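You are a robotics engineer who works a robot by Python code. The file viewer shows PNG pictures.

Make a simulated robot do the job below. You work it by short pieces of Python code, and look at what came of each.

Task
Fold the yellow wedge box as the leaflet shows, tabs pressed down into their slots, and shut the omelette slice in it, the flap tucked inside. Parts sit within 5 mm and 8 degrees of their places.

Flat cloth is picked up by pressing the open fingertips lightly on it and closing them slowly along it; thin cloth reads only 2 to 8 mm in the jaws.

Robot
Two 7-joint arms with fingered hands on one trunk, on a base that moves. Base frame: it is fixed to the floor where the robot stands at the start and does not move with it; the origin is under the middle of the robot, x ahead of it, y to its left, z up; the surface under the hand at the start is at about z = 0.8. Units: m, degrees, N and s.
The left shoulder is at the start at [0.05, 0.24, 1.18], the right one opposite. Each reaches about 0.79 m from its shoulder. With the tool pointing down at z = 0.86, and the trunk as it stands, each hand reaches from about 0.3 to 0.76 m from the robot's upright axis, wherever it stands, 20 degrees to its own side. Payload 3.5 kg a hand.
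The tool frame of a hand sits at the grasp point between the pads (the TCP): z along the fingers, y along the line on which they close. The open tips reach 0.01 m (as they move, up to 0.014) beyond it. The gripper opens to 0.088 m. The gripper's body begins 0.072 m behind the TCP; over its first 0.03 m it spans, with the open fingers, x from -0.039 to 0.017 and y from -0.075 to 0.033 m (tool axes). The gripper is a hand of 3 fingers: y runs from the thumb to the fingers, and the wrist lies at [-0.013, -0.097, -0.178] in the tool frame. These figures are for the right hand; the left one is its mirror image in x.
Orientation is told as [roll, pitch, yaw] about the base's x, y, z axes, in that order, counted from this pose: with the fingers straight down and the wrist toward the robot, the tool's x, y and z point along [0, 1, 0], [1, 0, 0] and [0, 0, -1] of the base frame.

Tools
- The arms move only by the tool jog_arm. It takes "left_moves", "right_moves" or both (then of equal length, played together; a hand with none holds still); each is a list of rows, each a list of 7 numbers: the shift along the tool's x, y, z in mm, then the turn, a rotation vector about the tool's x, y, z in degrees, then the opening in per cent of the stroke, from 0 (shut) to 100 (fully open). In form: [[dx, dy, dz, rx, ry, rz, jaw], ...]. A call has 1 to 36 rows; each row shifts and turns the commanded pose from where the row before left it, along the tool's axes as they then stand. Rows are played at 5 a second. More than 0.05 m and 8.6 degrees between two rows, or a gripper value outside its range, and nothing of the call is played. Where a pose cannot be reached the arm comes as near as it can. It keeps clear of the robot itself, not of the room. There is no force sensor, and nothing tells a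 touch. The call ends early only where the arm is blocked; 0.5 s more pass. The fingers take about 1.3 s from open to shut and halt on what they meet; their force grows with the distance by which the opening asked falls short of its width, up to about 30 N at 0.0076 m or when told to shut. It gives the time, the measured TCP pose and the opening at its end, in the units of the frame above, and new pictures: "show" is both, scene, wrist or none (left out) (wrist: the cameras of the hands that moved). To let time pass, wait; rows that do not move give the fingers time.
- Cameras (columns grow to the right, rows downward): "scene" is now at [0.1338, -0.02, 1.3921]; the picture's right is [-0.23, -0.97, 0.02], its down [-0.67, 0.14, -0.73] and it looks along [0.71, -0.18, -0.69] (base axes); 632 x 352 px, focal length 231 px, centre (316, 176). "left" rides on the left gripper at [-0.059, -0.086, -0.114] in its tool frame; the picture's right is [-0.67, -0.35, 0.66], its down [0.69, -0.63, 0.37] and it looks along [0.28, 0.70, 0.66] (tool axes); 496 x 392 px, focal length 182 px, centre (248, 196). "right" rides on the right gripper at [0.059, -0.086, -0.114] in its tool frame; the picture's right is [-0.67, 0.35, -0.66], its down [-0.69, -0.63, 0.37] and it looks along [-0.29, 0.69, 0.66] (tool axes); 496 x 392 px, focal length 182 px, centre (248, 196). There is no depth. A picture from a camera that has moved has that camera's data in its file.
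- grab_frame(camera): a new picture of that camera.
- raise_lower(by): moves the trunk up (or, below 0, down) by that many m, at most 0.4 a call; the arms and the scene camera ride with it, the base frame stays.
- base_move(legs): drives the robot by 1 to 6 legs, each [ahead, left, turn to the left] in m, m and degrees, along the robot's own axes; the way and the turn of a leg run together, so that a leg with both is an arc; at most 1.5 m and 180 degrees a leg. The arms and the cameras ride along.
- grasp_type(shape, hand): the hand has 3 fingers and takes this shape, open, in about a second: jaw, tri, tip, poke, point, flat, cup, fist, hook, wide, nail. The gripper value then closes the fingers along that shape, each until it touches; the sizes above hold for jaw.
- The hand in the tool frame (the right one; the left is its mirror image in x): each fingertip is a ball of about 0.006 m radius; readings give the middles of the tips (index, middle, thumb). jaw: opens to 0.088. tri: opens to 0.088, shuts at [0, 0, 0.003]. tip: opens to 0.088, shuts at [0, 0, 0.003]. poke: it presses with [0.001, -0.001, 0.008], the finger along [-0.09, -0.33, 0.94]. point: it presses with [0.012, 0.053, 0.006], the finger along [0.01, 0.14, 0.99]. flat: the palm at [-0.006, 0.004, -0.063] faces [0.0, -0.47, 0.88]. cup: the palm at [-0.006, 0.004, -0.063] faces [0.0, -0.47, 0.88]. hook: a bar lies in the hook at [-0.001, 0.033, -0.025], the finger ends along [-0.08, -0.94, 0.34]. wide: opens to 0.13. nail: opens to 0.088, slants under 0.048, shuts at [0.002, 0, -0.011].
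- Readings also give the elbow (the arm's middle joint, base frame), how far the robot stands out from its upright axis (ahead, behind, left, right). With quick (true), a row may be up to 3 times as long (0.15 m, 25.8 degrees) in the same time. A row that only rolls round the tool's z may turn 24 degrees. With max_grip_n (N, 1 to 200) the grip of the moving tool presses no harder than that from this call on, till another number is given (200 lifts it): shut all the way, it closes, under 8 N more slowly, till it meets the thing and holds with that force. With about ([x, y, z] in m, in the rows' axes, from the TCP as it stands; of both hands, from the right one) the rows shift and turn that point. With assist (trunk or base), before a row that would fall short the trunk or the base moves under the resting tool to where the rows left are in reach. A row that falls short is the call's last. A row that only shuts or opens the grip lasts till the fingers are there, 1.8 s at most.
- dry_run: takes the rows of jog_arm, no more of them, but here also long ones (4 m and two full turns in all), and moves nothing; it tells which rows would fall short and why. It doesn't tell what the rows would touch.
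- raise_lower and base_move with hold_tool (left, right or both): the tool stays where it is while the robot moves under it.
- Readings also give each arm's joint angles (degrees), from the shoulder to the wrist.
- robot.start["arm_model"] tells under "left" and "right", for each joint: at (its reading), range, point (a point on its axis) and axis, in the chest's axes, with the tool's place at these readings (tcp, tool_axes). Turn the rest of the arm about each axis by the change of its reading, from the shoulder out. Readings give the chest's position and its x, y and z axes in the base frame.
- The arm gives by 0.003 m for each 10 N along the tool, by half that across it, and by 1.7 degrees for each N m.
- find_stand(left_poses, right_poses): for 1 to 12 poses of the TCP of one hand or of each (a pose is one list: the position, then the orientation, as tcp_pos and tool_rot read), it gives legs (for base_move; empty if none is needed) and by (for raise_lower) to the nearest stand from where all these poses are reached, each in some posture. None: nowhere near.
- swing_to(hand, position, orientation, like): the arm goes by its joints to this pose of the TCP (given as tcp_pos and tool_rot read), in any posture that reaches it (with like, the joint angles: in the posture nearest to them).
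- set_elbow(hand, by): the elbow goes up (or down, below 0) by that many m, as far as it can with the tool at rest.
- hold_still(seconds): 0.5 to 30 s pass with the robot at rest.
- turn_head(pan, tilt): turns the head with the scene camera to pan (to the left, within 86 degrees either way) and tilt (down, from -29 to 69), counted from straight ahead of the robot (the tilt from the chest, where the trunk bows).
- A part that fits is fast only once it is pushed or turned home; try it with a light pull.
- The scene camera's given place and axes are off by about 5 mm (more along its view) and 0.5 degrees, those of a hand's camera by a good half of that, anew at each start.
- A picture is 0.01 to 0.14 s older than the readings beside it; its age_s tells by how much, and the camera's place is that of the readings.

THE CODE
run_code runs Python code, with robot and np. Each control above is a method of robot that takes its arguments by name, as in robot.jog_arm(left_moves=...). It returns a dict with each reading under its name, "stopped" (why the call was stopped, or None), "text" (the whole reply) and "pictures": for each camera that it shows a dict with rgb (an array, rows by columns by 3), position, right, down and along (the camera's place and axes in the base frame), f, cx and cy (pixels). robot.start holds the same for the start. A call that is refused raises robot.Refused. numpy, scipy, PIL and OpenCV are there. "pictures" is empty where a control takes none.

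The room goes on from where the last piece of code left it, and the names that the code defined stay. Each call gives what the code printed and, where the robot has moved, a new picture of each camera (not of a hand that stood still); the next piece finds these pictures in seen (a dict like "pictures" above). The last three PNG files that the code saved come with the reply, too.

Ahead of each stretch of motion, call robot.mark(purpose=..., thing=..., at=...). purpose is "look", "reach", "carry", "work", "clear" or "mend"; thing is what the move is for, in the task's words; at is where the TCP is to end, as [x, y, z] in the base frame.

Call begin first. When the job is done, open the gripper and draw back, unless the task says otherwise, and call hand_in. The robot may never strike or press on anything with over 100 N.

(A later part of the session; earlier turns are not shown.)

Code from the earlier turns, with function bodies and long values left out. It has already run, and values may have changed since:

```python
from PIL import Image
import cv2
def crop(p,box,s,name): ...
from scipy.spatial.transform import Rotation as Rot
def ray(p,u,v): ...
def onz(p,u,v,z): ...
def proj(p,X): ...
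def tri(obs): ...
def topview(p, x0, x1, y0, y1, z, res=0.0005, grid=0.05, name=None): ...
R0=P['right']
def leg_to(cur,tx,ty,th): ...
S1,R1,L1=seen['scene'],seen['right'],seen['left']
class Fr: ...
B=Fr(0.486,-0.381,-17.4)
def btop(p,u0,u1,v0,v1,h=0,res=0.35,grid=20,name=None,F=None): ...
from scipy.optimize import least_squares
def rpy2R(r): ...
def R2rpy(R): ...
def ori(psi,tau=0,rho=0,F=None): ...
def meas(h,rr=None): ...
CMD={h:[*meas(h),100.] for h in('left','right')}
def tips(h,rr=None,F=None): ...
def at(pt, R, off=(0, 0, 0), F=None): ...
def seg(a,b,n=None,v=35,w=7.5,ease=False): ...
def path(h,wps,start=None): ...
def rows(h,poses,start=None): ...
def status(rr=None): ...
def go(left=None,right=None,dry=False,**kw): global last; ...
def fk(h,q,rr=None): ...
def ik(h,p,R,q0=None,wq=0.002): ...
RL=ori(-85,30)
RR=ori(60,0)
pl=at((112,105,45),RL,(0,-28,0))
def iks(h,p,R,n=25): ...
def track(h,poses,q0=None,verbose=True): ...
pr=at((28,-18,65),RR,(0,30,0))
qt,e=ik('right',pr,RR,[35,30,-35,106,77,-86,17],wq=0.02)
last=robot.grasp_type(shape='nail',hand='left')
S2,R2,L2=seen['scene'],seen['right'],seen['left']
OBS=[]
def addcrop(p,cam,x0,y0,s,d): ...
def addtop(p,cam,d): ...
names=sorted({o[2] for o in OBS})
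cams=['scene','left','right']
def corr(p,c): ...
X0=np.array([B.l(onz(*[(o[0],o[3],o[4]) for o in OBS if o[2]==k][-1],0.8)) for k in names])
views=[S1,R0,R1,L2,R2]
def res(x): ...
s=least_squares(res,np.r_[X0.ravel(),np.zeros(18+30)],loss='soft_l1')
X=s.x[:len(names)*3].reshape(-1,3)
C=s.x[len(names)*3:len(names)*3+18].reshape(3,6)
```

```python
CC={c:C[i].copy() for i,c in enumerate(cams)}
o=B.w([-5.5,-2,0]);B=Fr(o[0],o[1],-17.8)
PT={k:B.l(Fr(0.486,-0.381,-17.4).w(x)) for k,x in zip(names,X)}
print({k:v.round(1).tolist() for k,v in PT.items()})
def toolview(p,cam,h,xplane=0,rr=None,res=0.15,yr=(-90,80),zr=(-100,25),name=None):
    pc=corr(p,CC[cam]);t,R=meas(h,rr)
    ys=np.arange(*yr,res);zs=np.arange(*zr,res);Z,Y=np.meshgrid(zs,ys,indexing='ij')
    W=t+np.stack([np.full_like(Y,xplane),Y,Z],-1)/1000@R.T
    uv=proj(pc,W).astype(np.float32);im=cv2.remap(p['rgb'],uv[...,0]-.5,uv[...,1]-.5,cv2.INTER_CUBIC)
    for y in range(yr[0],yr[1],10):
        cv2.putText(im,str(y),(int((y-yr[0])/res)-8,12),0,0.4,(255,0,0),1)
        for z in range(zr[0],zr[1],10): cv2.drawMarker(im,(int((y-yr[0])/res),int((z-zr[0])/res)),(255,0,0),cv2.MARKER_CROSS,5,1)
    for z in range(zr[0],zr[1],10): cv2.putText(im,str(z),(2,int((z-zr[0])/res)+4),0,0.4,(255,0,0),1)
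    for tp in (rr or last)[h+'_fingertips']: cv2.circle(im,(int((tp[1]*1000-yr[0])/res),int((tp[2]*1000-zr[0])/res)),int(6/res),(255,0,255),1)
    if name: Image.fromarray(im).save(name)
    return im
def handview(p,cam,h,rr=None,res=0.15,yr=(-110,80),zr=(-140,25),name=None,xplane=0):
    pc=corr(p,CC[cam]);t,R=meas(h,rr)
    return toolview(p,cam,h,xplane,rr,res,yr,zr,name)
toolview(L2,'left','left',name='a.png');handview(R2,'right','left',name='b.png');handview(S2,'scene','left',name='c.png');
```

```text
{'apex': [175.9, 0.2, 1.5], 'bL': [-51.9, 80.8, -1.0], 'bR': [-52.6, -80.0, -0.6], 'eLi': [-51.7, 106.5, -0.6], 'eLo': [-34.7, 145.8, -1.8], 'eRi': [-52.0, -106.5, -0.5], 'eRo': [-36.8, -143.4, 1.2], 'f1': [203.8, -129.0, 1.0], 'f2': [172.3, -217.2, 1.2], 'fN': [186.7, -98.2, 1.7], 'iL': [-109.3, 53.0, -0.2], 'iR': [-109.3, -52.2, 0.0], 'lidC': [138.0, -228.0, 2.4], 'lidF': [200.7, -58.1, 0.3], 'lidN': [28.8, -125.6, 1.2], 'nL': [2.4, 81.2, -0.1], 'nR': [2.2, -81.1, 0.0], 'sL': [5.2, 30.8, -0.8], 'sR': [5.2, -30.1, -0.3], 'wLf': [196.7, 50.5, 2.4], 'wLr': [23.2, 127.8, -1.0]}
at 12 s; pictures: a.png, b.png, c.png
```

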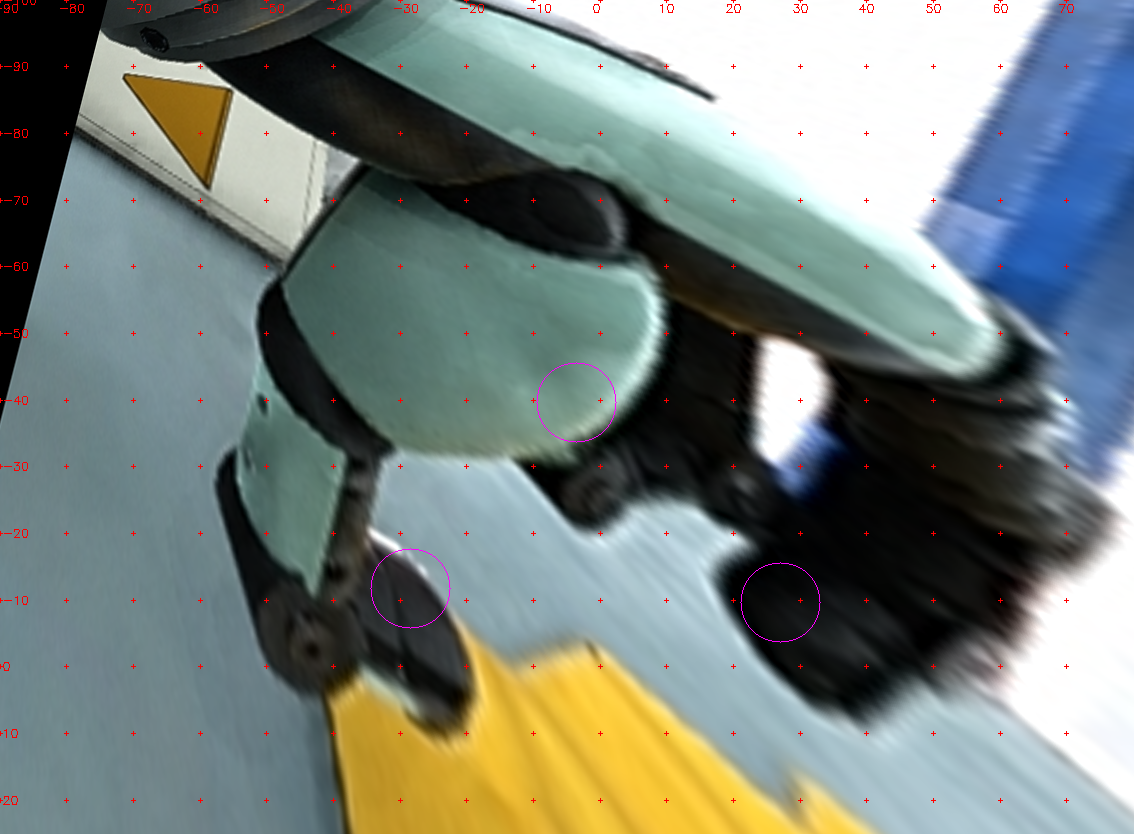

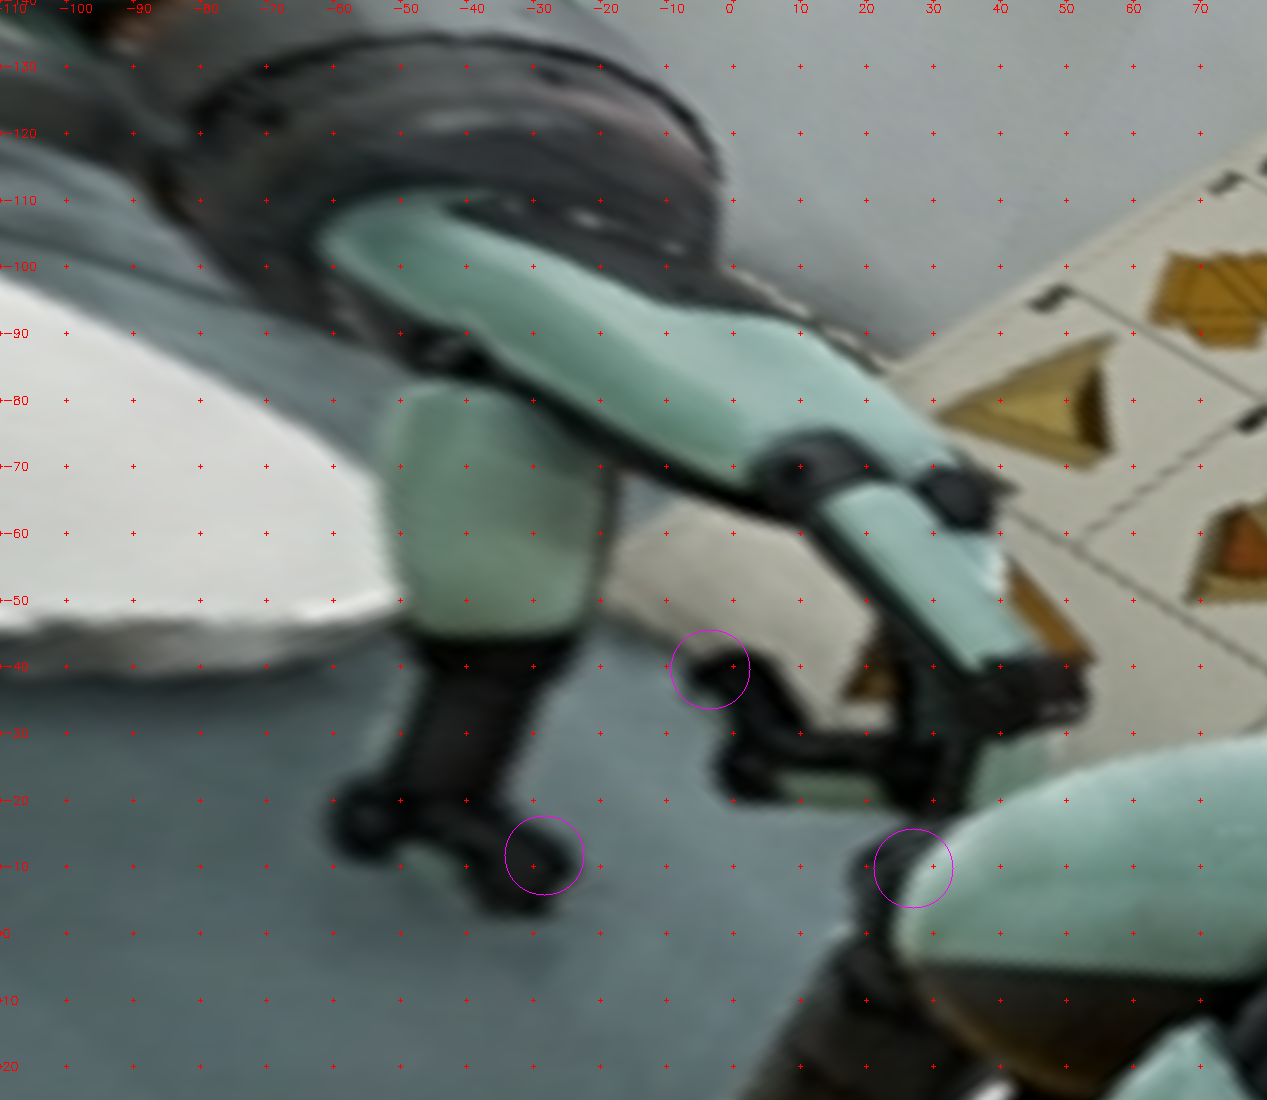

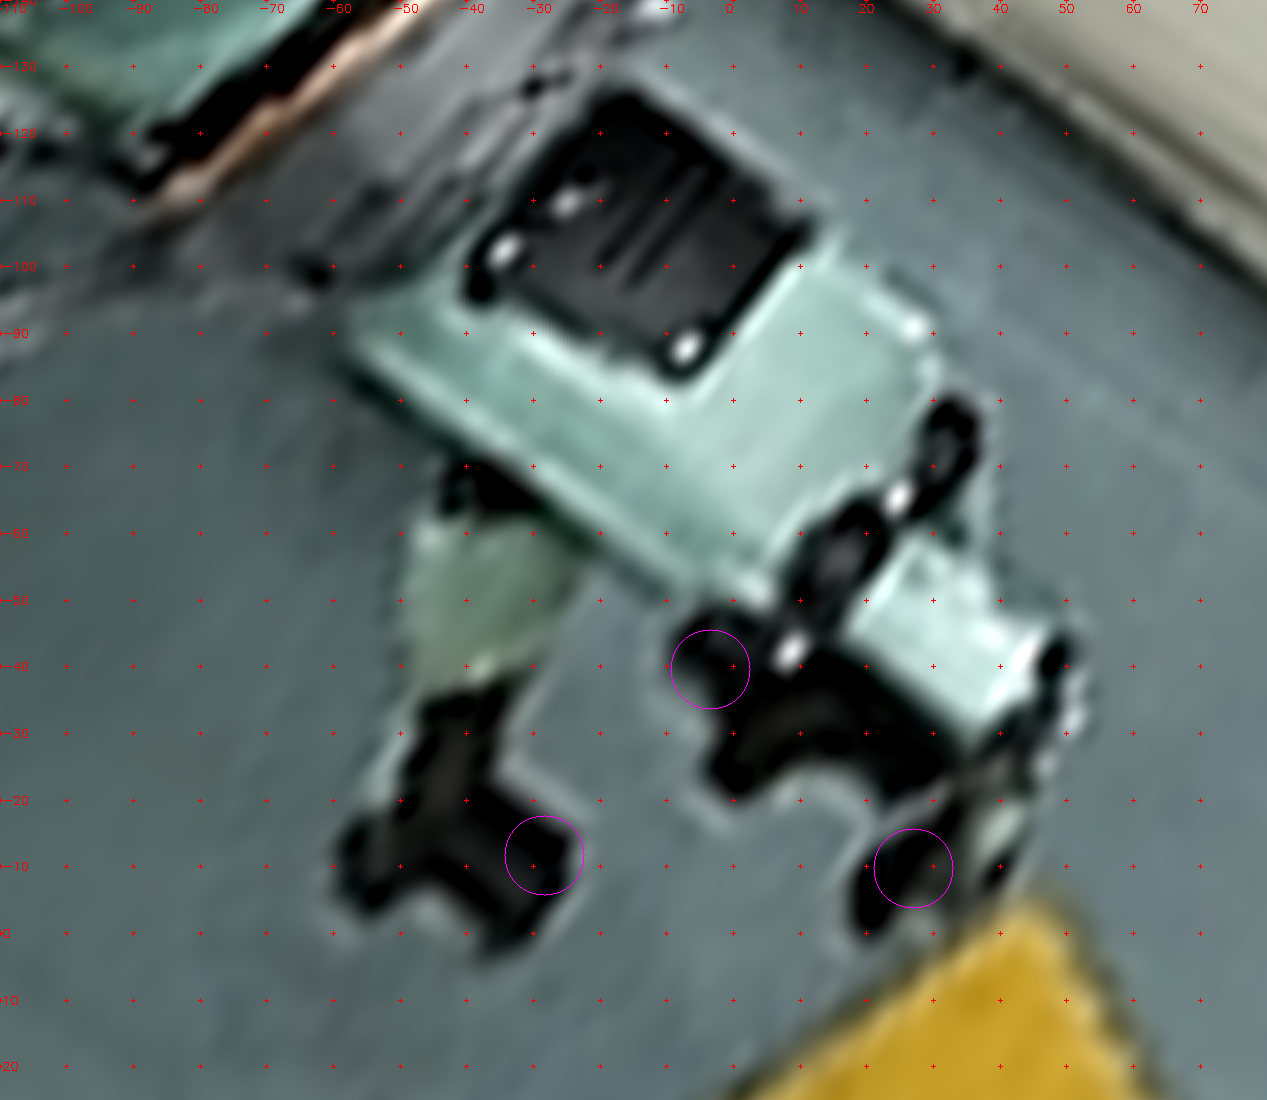

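```python
AL=np.radians(23.2)
def LW(s,d,h): return np.array([2.4+s*np.cos(AL)+d*np.sin(AL),80.3-s*np.sin(AL)+d*np.cos(AL),h])
def RW(s,d,h): return LW(s,d,h)*[1,-1,1]
TH=np.array([0,-28.4,-11.7])
RL=ori(-100,8);RR=ori(72,0)
IX=(0.4,37,1.5)
pl=at(LW(112,66,20),RL,TH)
robot.mark(purpose='reach',thing='box floor and left wall',at=pl.round(4).tolist())
Lp=path('left',[(pl,RL,50,dict(n=7))])
Rp=path('right',[(at((30,-12,16),RR,IX),RR,75,dict(n=4)),(at((30,-12,6),RR,IX),RR,75,dict(n=3))])
go(left=Lp,right=Rp);
```

```text
t 14.2 stopped None
left tcp [126.1  66.7  13.9] err [-0.1 -0.8  1.5] rot err [-0.2  0.2 -0.1] open 0.0424 q [59.9, 17.5, -36.7, 43.3, 116.1, -89.3, -57.4]
   tips [[121.3, 41.8, 27.4], [134.6, 74.4, 52.6], [131.2, 96.0, 21.4]] tool [[-0.0004, 0.027, -0.0097], [0.0069, -0.0035, -0.0396], [-0.0002, -0.0284, -0.0117]]
right tcp [ 19.  -47.3   8.1] err [0.1 0.  0.6] rot err [-0.   0.2 -0. ] open 0.0655 q [34.5, 32.4, -38.1, 99.6, 80.8, -77.8, -4.1]
   tips [[31.1, -10.5, 8.6], [25.2, -52.8, 47.9], [8.4, -84.7, 9.6]] tool [[-0.0001, 0.0387, -0.0006], [-0.0074, -0.0034, -0.0398], [-0.0015, -0.0389, -0.0014]]
at 14 s; pictures: scene, right, left
```

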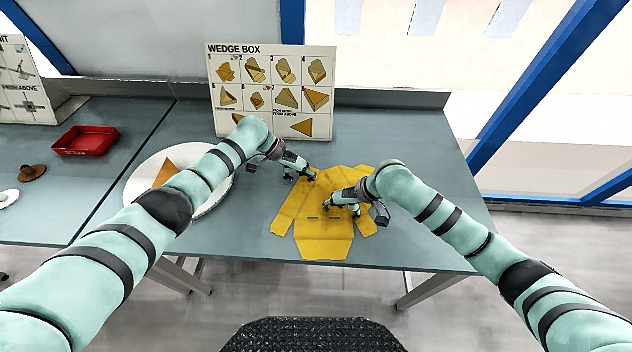

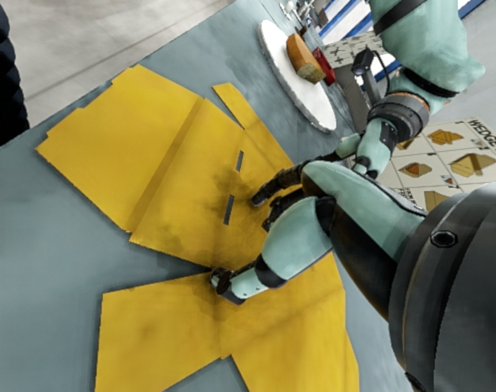

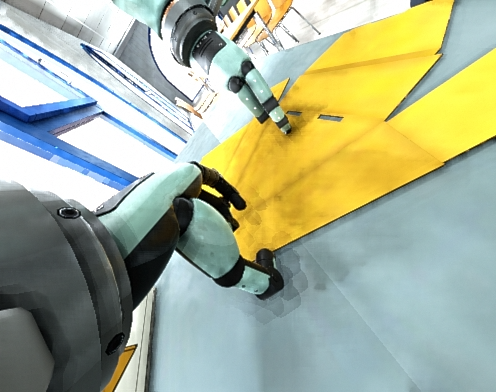

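```python
L3,R3,S3=seen['left'],seen['right'],seen['scene'];r3=last
def shift(h,d,F=None): return CMD[h][0]+(F or B).R@np.asarray(d,float)/1000
robot.mark(purpose='reach',thing='box floor and left wall',at=shift('left',(0,0,-12)).round(4).tolist())
go(left=path('left',[(shift('left',(0,0,-12)),RL,50,dict(n=3))]),right=path('right',[(shift('right',(0,0,-4)),RR,75,dict(n=3))]));
```

```text
t 15.2 stopped None
left tcp [124.7  66.2   0.9] err [-1.5 -1.3  0.5] rot err [-0.2  0.2 -0.1] open 0.0424 q [59.8, 16.5, -36.4, 40.9, 115.6, -88.6, -59.7]
   tips [[119.9, 41.4, 14.4], [133.2, 74.0, 39.6], [129.7, 95.6, 8.4]] tool [[-0.0004, 0.027, -0.0097], [0.0069, -0.0035, -0.0396], [-0.0002, -0.0284, -0.0117]]
right tcp [ 19.2 -46.8   9. ] err [0.2 0.5 5.5] rot err [ 0.2 -0.1  0.1] open 0.065 q [34.1, 31.9, -37.3, 99.7, 80.8, -78.5, -4.5]
   tips [[31.2, -10.0, 9.7], [25.1, -52.5, 48.8], [8.3, -84.5, 10.8]] tool [[-0.0001, 0.0387, -0.0006], [-0.0074, -0.0034, -0.0398], [-0.0012, -0.0392, -0.0019]]
at 15 s; pictures: scene, left
```

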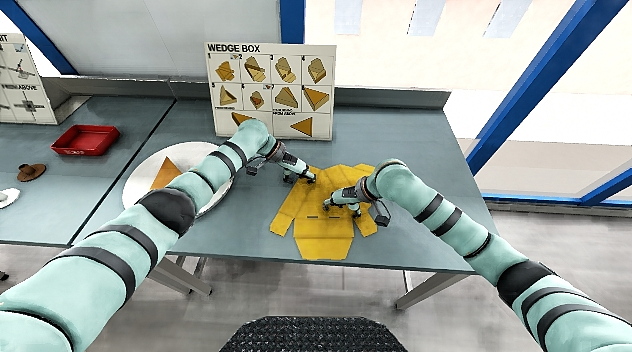

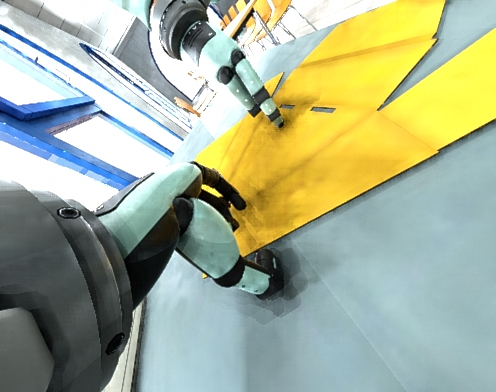

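```python
L4=seen['left'];r4=last
def cs(cam): return corr(seen[cam],CC[cam])
def mark_pts(im,pc,pts,box,s,col=(255,0,255),F=None,closed=False,line=True):
    uv=(proj(pc,(F or B).w(np.array(pts,float)))-box[:2])*s
    if line: cv2.polylines(im,[uv.round().astype(np.int32)],closed,col,1,cv2.LINE_AA)
    else:
        for a in uv: cv2.circle(im,tuple(int(x) for x in a.round()),3,col,1)
def zoom(p,box,s):
    im=Image.fromarray(p['rgb']).crop(box);return np.array(im.resize((im.width*s,im.height*s),Image.LANCZOS))
box=(190,100,460,330);im=zoom(L4,box,4)
mark_pts(im,cs('left'),[LW(0,0,0),LW(0,51,0),LW(189,51,0),LW(189,0,0)],box,4,closed=True)
mark_pts(im,cs('left'),tips('left'),box,4,line=False)
Image.fromarray(im).save('a.png')
btop(cs('left'),-20,200,-20,160,name='b.png',res=0.25,grid=10);
```

```text
at 15 s; pictures: a.png, b.png
```

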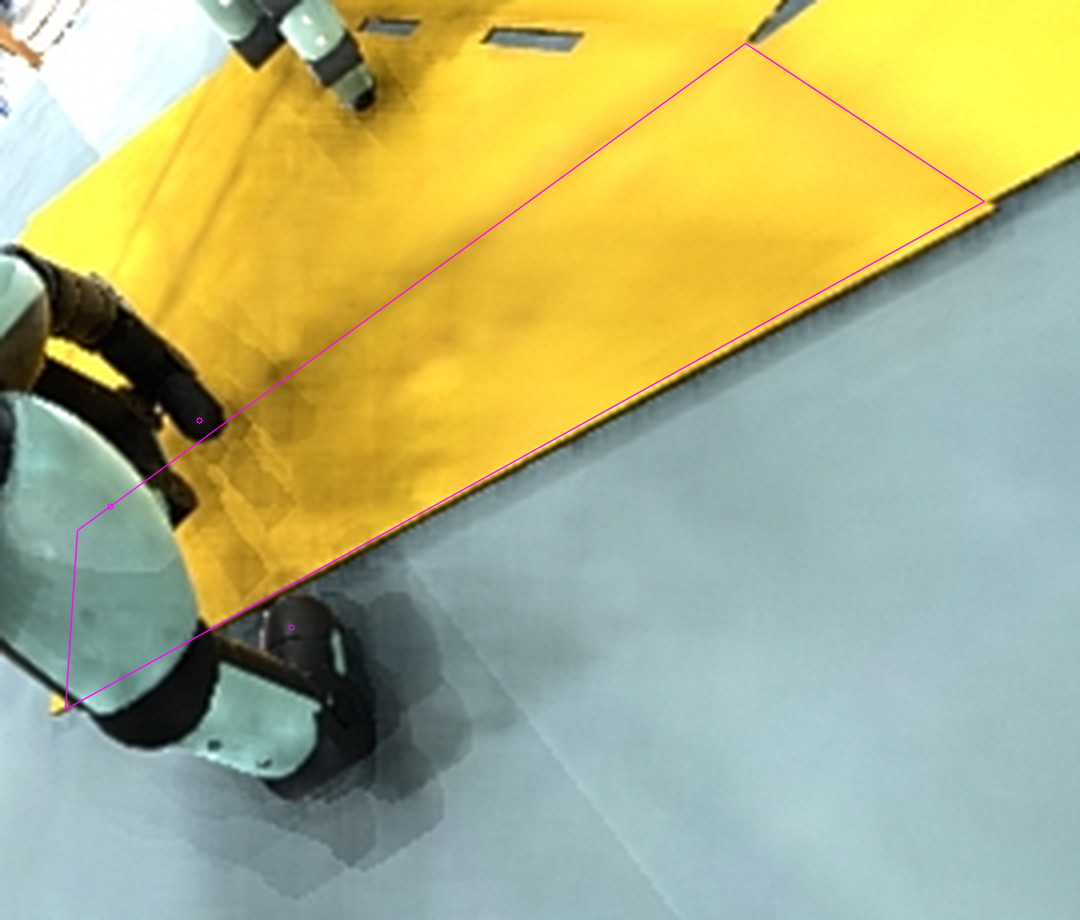

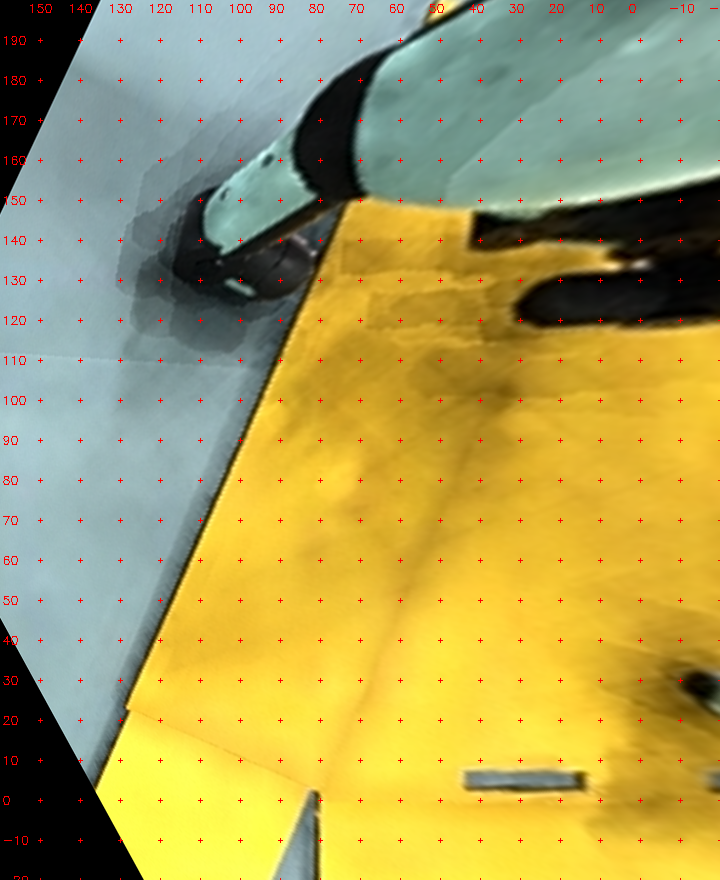

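```python
robot.mark(purpose='work',thing='left wall of the box',at=at(LW(112,47,5.5),RL,TH).round(4).tolist())
go(left=path('left',[(at(LW(112,63,5.5),RL,TH),RL,50,dict(n=2))]));
go(left=path('left',[(at(LW(112,47,5.5),RL,TH),RL,50,dict(n=6))]));
box=(190,100,460,330);im=zoom(seen['left'] if False else robot.grab_frame(camera='left')['pictures']['left'],box,4);Image.fromarray(im).save('a.png')
```

```text
t 16.1 stopped None
left tcp [124.   65.5  -0.3] err [-1.   0.7  1.8] rot err [-0.2  0.1 -0.1] open 0.0424 q [59.7, 16.2, -36.5, 40.7, 115.2, -88.2, -59.9]
   tips [[119.1, 40.6, 13.2], [132.4, 73.2, 38.4], [129.0, 94.8, 7.2]] tool [[-0.0004, 0.027, -0.0097], [0.0069, -0.0035, -0.0396], [-0.0002, -0.0284, -0.0117]]
right tcp [ 19.2 -47.1   9.5] err [0.2 0.2 6. ] rot err [ 0.4 -0.1  0.2] open 0.0661 q [34.0, 31.9, -37.1, 99.7, 81.0, -78.3, -4.9]
   tips [[31.1, -10.3, 10.4], [25.1, -52.9, 49.3], [8.4, -84.9, 10.3]] tool [[-0.0001, 0.0387, -0.0006], [-0.0074, -0.0034, -0.0398], [-0.0013, -0.0392, -0.0011]]
t 17.8 stopped None
left tcp [118.6  54.6  -0.2] err [-0.1  4.6  1.9] rot err [ 0.1  0.2 -0.3] open 0.0445 q [59.2, 15.6, -37.3, 43.1, 113.8, -87.1, -58.1]
   tips [[113.7, 29.7, 13.1], [127.1, 62.1, 38.5], [125.8, 85.1, 6.4]] tool [[-0.0004, 0.027, -0.0097], [0.0069, -0.0035, -0.0396], [0.0016, -0.0301, -0.0108]]
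right tcp [ 18.1 -48.    8.2] err [-0.9 -0.7  4.7] rot err [ 0.3 -0.1  0. ] open 0.0654 q [33.8, 32.1, -37.1, 99.9, 80.9, -78.3, -4.6]
   tips [[29.1, -14.1, 8.9], [24.0, -53.7, 48.0], [9.6, -84.4, 8.7]] tool [[0.0, 0.0357, -0.0005], [-0.0074, -0.0034, -0.0398], [-0.0032, -0.0372, -0.0007]]
at 18 s; pictures: scene, left, a.png
```

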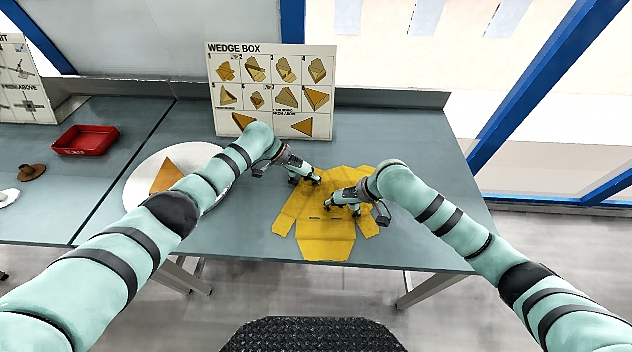

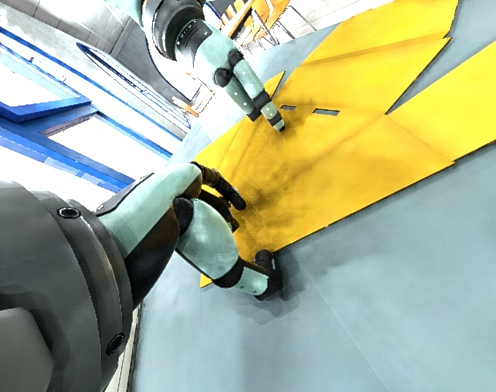

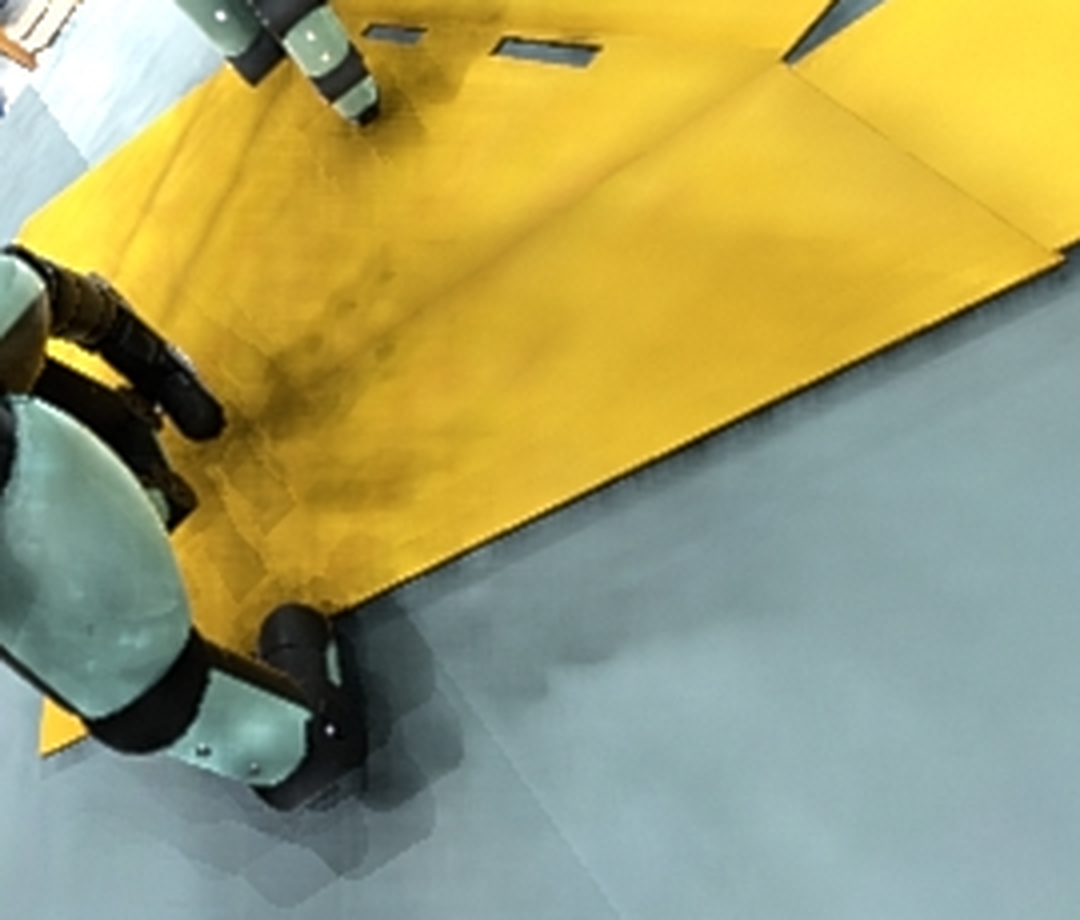

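```python
L5=seen['left'];r5=last
btop(cs('left'),-20,200,-20,160,name='b.png',res=0.25,grid=10);
robot.mark(purpose='work',thing='left wall of the box',at=at(LW(112,48,15),RL,TH).round(4).tolist())
go(left=path('left',[(at(LW(112,48,15),RL,TH),RL,50,dict(n=4))]));
def grab(cam):
    p=robot.grab_frame(camera=cam)['pictures'][cam];return p
p=grab('left');pc=corr(p,CC['left'])
box=(190,100,480,330);im=zoom(p,box,4)
mark_pts(im,pc,[LW(0,0,0),LW(0,52,0),LW(189,52,0),LW(189,0,0)],box,4,closed=True);Image.fromarray(im).save('a.png')
```

```text
t 19.4 stopped None
left tcp [117.   51.8   8.1] err [-2.1  0.8  0.7] rot err [-0.1  0.2 -0.1] open 0.0431 q [58.9, 16.5, -37.4, 46.0, 114.0, -87.4, -55.7]
   tips [[112.2, 26.9, 21.5], [125.5, 59.5, 46.8], [118.8, 80.8, 15.8]] tool [[-0.0004, 0.027, -0.0097], [0.0069, -0.0035, -0.0396], [-0.0034, -0.0275, -0.0117]]
right tcp [ 19.7 -47.1   7.8] err [0.7 0.2 4.3] rot err [-0.4  0.   0.1] open 0.0658 q [34.3, 31.9, -37.5, 99.7, 80.7, -79.0, -4.0]
   tips [[32.9, -5.9, 8.3], [25.7, -52.3, 47.6], [8.7, -85.9, 9.1]] tool [[0.0001, 0.0432, -0.0008], [-0.0074, -0.0034, -0.0398], [-0.0015, -0.0403, -0.001]]
at 19 s; pictures: scene, left, b.png, a.png
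```

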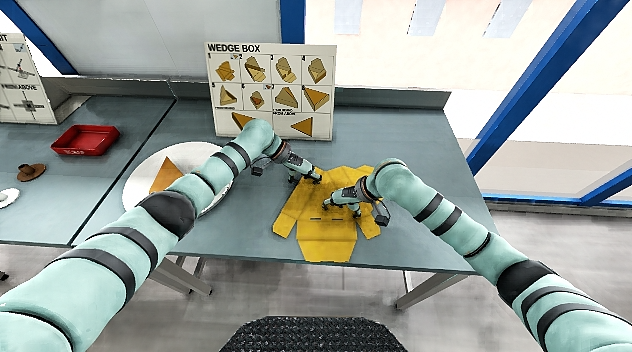

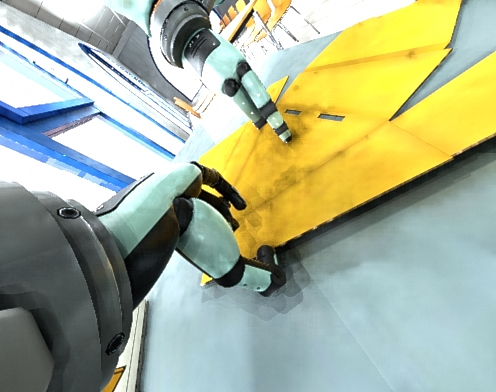

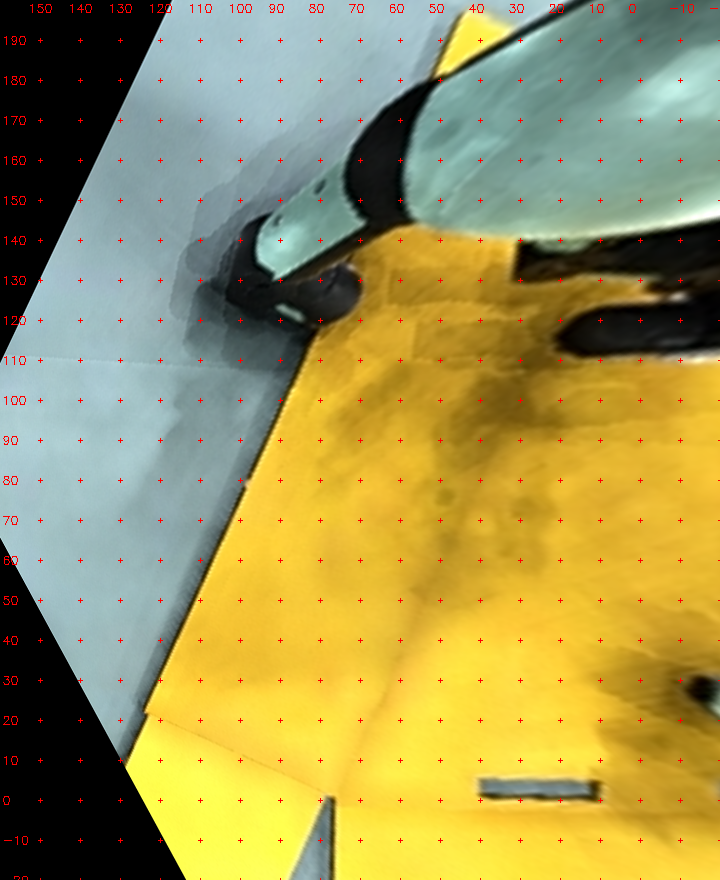

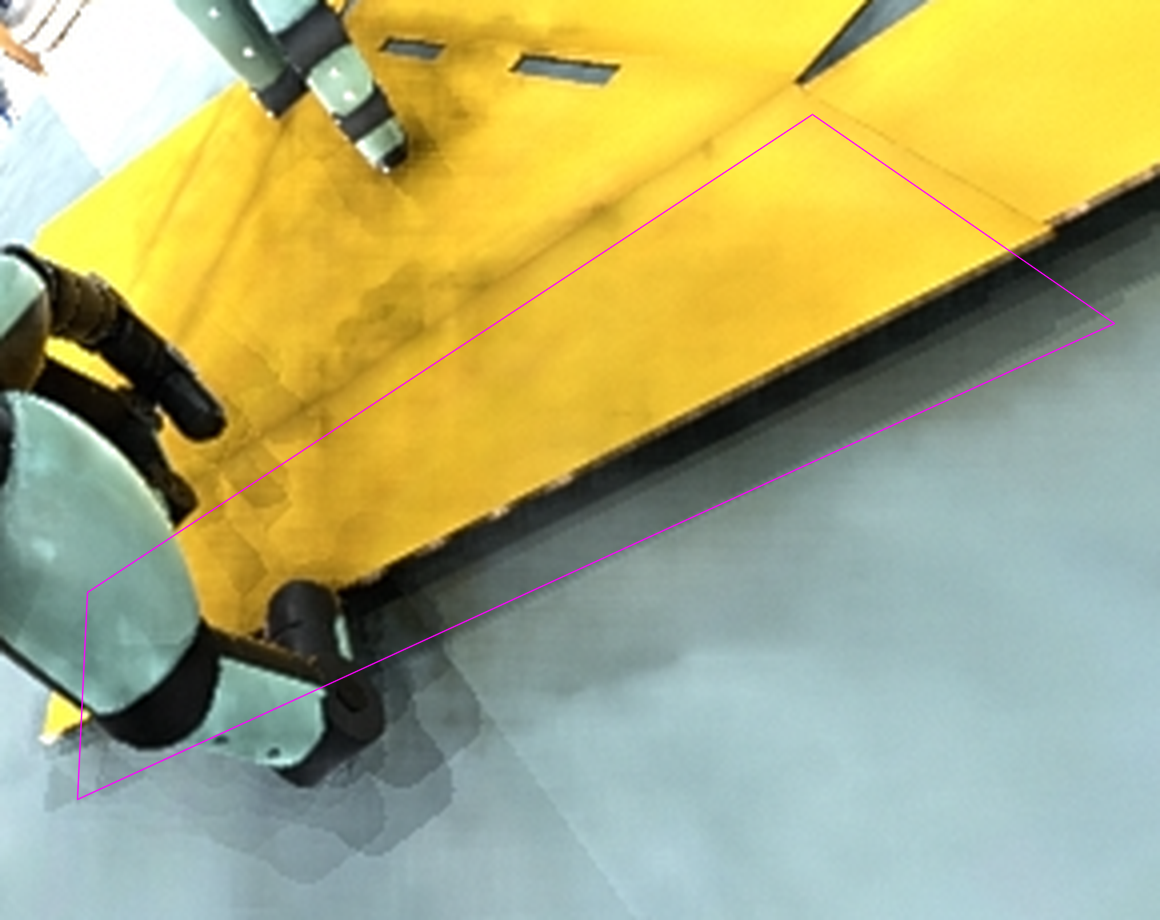

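```python
def sd(f,l): return [f(s,d,0) for s,d in l]
FN=np.array([162.3,89.1]);FA=np.array([-0.692,0.722]);FNn=np.array([0.722,0.692])
def FL(a,n): return tuple(FN+a*FA+n*FNn)
ear=[(0,2.5),(-60,2.5),(-60,43.5),(-45,50.3),(0,50.3)]
PAN={ # name:(parent,hinge a,hinge b,polygon)
'floor':(None,None,None,[(0,80.3,0),(0,-80.3,0),(176,-5.8,0),(176,5.8,0)]),
'wl':('floor',LW(0,0,0),LW(189,0,0),sd(LW,[(0,0),(0,51.7),(189,51.7),(189,0)])),
'el':('wl',LW(0,0,0),LW(0,50,0),sd(LW,ear)),
'wr':('floor',RW(189,0,0),RW(0,0,0),sd(RW,[(0,0),(0,51.7),(189,51.7),(189,0)])),
'er':('wr',RW(0,50,0),RW(0,0,0),sd(RW,ear)),
'lid':('wr',RW(189,51.7,0),RW(0,51.7,0),sd(RW,[(6.4,51.7),(66.4,189.1),FL(0,0),(191,58.5),(188,51.7)])),
'flap':('lid',RW(*FL(0,0),0),RW(*FL(130,0),0),sd(RW,[FL(0,0),FL(22.8,27.5),FL(116.4,27.5),FL(132,0)])),
'back':('floor',(0,-80,0),(0,80,0),[(0,80.5,0),(-52.3,80.5,0),(-52.3,-80.5,0),(0,-80.5,0)]),
'strip':('back',(-52.3,-80,0),(-52.3,80,0),[(-52.3,76,0),(-57.8,76,0),(-57.8,-76,0),(-52.3,-76,0)]),
'inner':('strip',(-57.8,-80,0),(-57.8,80,0),[(-57.8,75.5,0),(-109.3,52.6,0),(-109.3,43,0),(-111.7,43,0),(-111.7,17,0),(-109.3,17,0),(-109.3,-17,0),(-111.7,-17,0),(-111.7,-43,0),(-109.3,-43,0),(-109.3,-52.6,0),(-57.8,-75.5,0)])}
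HN=[k for k in PAN if k!='floor']
ST=dict(x=0.,y=0.,th=0.,z=0.,rx=0.,ry=0.,**{k:0. for k in HN})   # box state in frame B
def Ts(st):
    T={};G=np.eye(4);G[:3,:3]=Rot.from_euler('xyz',[st['rx'],st['ry'],st['th']],degrees=True).as_matrix();G[:3,3]=[st['x'],st['y'],st['z']];T['floor']=G
    for k in HN:
        par,a,b,_=PAN[k];a=np.array(a,float);ax=np.array(b,float)-a;ax/=np.linalg.norm(ax)
        Rm=Rot.from_rotvec(ax*np.radians(st[k])).as_matrix();G=np.eye(4);G[:3,:3]=Rm;G[:3,3]=a-Rm@a;T[k]=T[par]@G
    return T
def ap(T,p): return np.asarray(p,float)@T[:3,:3].T+T[:3,3]
def polys(st):
    T=Ts(st);return {k:ap(T[k],PAN[k][3]) for k in PAN}
t=dict(ST);t.update({k:10 for k in HN});print({k:v[:,2].max().round(1) for k,v in polys(t).items()})
ES=[]
for k in PAN:
    pg=np.array(PAN[k][3],float)
    for i in range(len(pg)):
        a,b=pg[i],pg[(i+1)%len(pg)];L=np.linalg.norm(b-a)
        if L<8: continue
        for t in np.linspace(0.1,0.9,max(2,int(L/6))): ES.append((k,a+(b-a)*t,(b-a)/L))
for sg in(1,-1):
    pass
EK=np.array([e[0] for e in ES]);EP=np.array([e[1] for e in ES]);ED=np.array([e[2] for e in ES])
def epts(st):
    T=Ts(st);Pw=np.zeros_like(EP);Dw=np.zeros_like(EP)
    for k in PAN:
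        m=EK==k;Pw[m]=ap(T[k],EP[m]);Dw[m]=ED[m]@T[k][:3,:3].T
    return Pw,Dw
def yel(p):
    a=p['rgb'].astype(np.float32);return (np.minimum(a[...,0],a[...,1]*1.15)-a[...,2])
def silmask(pc,st,s=3):
    H,W=pc['rgb'].shape[:2];m=np.zeros((H*s,W*s),np.uint8)
    for k,pg in polys(st).items():
        w=B.w(pg)
        if ((w-pc['position'])@pc['along']).min()<0.01: continue
        cv2.fillPoly(m,[((proj(pc,w)*s-0.5)*16).round().astype(np.int32)],1,shift=4)
    return m
def samp(im,uv):
    uv=uv.astype(np.float32);return cv2.remap(im,uv[...,0]-.5,uv[...,1]-.5,cv2.INTER_LINEAR,borderValue=0)
def matches(pc,st,win):
    Pw,Dw=epts(st);uv=proj(pc,B.w(Pw));t=proj(pc,B.w(Pw+Dw))-uv;t/=np.linalg.norm(t,axis=1)[:,None]+1e-9;n=np.stack([t[:,1],-t[:,0]],1)
    m=silmask(pc,st).astype(np.float32);a=samp(m,((uv+n*1.0)*3)[:,None])[:,0];b=samp(m,((uv-n*1.0)*3)[:,None])[:,0]
    H,W=pc['rgb'].shape[:2]
    ok=(abs(a-b)>0.9)&(uv[:,0]>win+3)&(uv[:,0]<W-win-3)&(uv[:,1]>win+3)&(uv[:,1]<H-win-3)&((B.w(Pw)-pc['position'])@pc['along']>0.02)
    n[a>b]*=-1   # outward
    ds=np.arange(-win-2,win+2.01,0.25);Y=samp(yel(pc),uv[:,None]+n[:,None]*ds[None,:,None])
    g=Y[:,:-8]-Y[:,8:];dm=ds[4:-4];out=[]
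    for i in np.where(ok)[0]:
        j=np.argmax(g[i]);
        if g[i,j]<22 or Y[i,min(j+12,len(ds)-1)]>30 or j in(0,len(dm)-1): continue
        lo,hi=max(0,j-5),min(len(dm),j+6);w=np.clip(g[i,lo:hi]-0.6*g[i,j],0,None)
        out.append((i,uv[i]+n[i]*(w@dm[lo:hi]/w.sum()),n[i]))
    return out
def fit(pcs,st,free,wins=(8,5,3,2),pts=(),verbose=True):
    st=dict(st);s0=dict(st)
    for win in wins:
        M=[matches(pc,st,win if pc['f']<200 else max(2,win*0.5)) for pc in pcs]
        M=[(np.array([a[0] for a in m],int),np.array([a[1] for a in m]).reshape(-1,2),np.array([a[2] for a in m]).reshape(-1,2)) for m in M]
        def f(x):
            t=dict(st);t.update(zip(free,x));Pw,_=epts(t);o=[]
            for pc,(i,q,n) in zip(pcs,M): o.append(((proj(pc,B.w(Pw[i]))-q)*n).sum(1))
            T=Ts(t)
            for pc,k,p3,u,v in pts: o.append(3*(proj(pc,B.w(ap(T[k],p3)))-[u,v]))
            o.append([(t[k]-s0[k])*0.03 for k in free])
            return np.concatenate(o)
        s=least_squares(f,[st[k] for k in free],loss='cauchy',f_scale=max(0.6,win*0.25));st.update(zip(free,map(float,s.x)))
    if verbose: print({k:round(st[k],1) for k in free},'n',[len(m[0]) for m in M],'med',np.median(abs(s.fun)).round(2))
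    return st
def overlay(pc,st,name=None,box=None,s=None,hands=True,draw=True):
    H,W=pc['rgb'].shape[:2]
    if box is None:
        uv=np.concatenate([proj(pc,B.w(pg)) for pg in polys(st).values()]);box=(int(max(0,uv[:,0].min()-25)),int(max(0,uv[:,1].min()-25)),int(min(W,uv[:,0].max()+25)),int(min(H,uv[:,1].max()+25)))
    s=s or max(2,int(min(1150/(box[2]-box[0]),950/(box[3]-box[1]))));im=zoom(pc,box,s)
    if draw:
        for k,pg in polys(st).items():
            if ((B.w(pg)-pc['position'])@pc['along']).min()>0.01: mark_pts(im,pc,pg,box,s,closed=True)
    if hands:
        for h in('left','right'): mark_pts(im,pc,tips(h),box,s,col=(255,0,0),line=False)
    if name: Image.fromarray(im).save(name);print(name,box,s)
    return im
def look(cs_=('scene','left','right')): return {c:corr(grab(c),CC[c]) for c in cs_}
V=look()
ST['y']=-7;ST['wl']=8
ST=fit(list(V.values()),ST,['x','y','th','z','wl','el','wr','back'])
overlay(V['scene'],ST,'a.png');overlay(V['left'],ST,'b.png');overlay(V['right'],ST,'c.png');
```

```text
{'floor': np.float64(0.0), 'wl': np.float64(9.0), 'el': np.float64(17.8), 'wr': np.float64(9.0), 'er': np.float64(17.8), 'lid': np.float64(56.0), 'flap': np.float64(61.4), 'back': np.float64(9.1), 'strip': np.float64(11.0), 'inner': np.float64(37.9)}
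{'x': -5.0, 'y': -7.5, 'th': -0.4, 'z': -0.4, 'wl': 10.0, 'el': -0.0, 'wr': 0.6, 'back': 0.5} n [160, 96, 121] med 0.24
a.png (247, 139, 424, 287) 6
b.png (162, 0, 496, 310) 3
c.png (0, 34, 387, 392) 2
at 19 s; pictures: a.png, b.png, c.png
```

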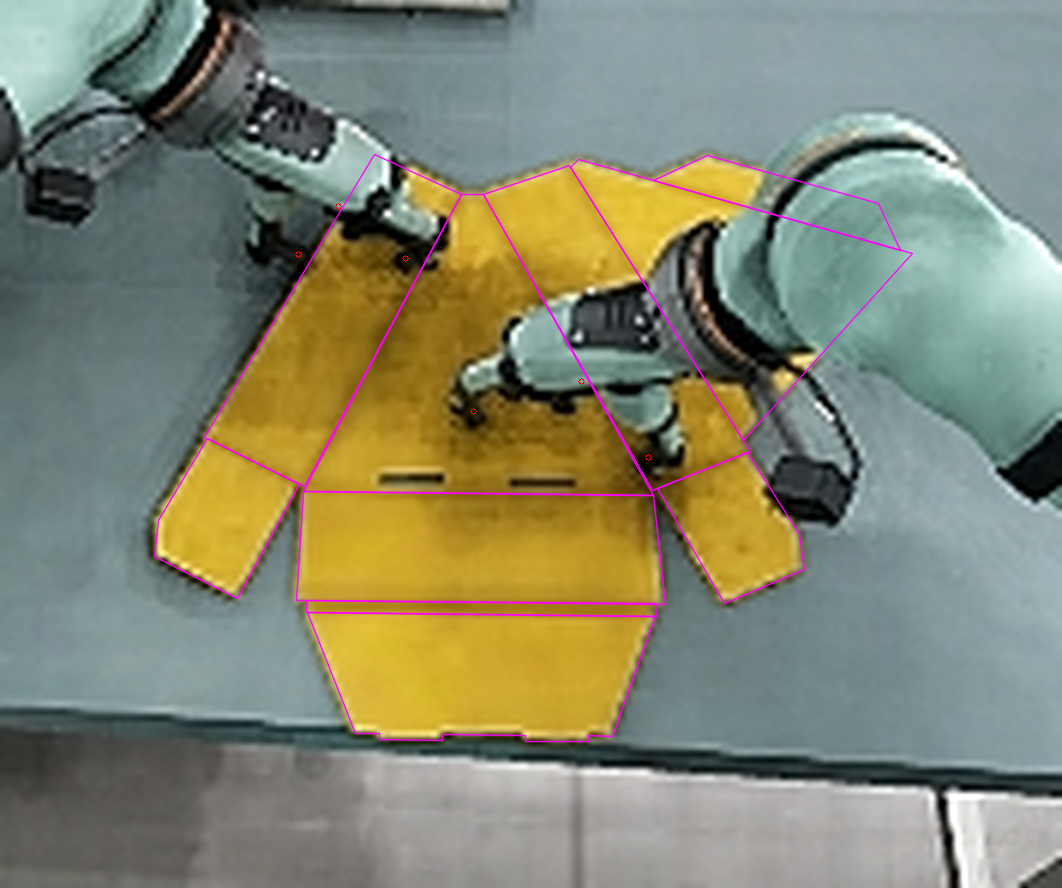

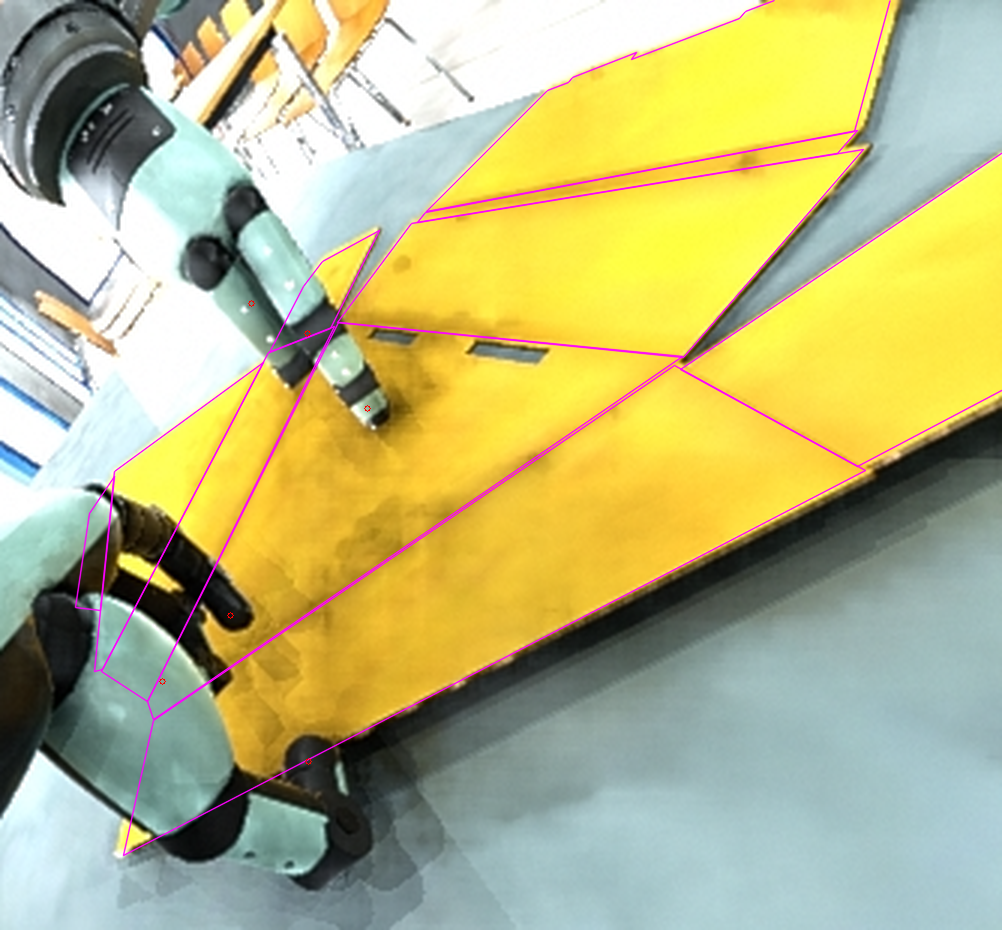

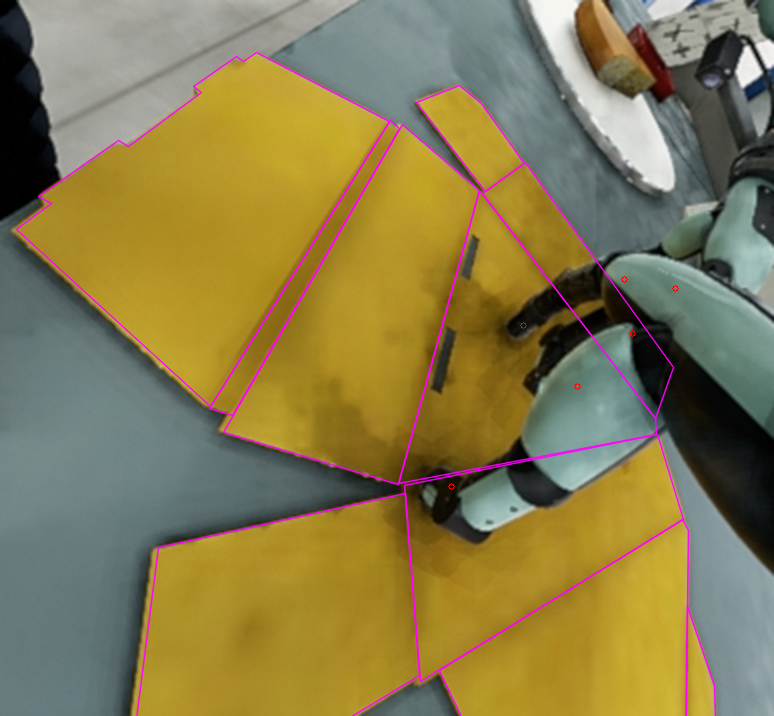

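```python
def bx(p,st=None): return ap(Ts(st or ST)['floor'],p)
def arcL(th,dl=0,s=110):
    t=np.radians(th);return bx(LW(s,52*np.cos(t)+3.6,52*np.sin(t)+6.3-dl))
ps=[[at(arcL(th),RL,TH),RL,50] for th in (14,19,25,31,37,43,49,55,60)]
print(B.l(CMD['left'][0]),[B.l(p[0]).round(1) for p in ps[:2]])
robot.mark(purpose='work',thing='left wall of the box',at=ps[-1][0].round(4).tolist())
go(left=ps)
V=look();ST['wl']=60
ST=fit(list(V.values()),ST,['x','y','th','z','wl','el'])
overlay(V['scene'],ST,'a.png');overlay(V['left'],ST,'b.png');
```

```text
[119.08599977  50.99706277   7.36637966] [array([115.2,  49. ,  10.9]), array([114.7,  47.8,  15.2])]
t 21.9 stopped None
left tcp [101.8  25.6  44.9] err [-3.6 -0.9  1.6] rot err [ 0.   0.1 -0. ] open 0.0432 q [58.6, 18.4, -39.0, 57.4, 113.1, -87.3, -45.2]
   tips [[97.0, 0.7, 58.3], [110.2, 33.2, 83.6], [105.8, 54.1, 53.4]] tool [[-0.0004, 0.027, -0.0097], [0.0069, -0.0035, -0.0396], [-0.001, -0.0273, -0.0124]]
right tcp [ 18.5 -48.3   9.6] err [-0.5 -1.   6.1] rot err [ 0.2  0.  -0.1] open 0.0664 q [34.0, 32.0, -37.2, 99.8, 80.7, -78.4, -4.3]
   tips [[30.4, -12.7, 10.2], [24.5, -54.0, 49.4], [8.6, -84.9, 10.4]] tool [[-0.0003, 0.0375, -0.0005], [-0.0074, -0.0034, -0.0398], [-0.002, -0.0379, -0.0009]]
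{'x': -5.3, 'y': -7.6, 'th': -0.2, 'z': -1.2, 'wl': 37.4, 'el': -5.4} n [156, 79, 91] med 0.38
a.png (248, 136, 423, 287) 6
b.png (176, 17, 496, 336) 2
at 22 s; pictures: scene, left, a.png, b.png
```

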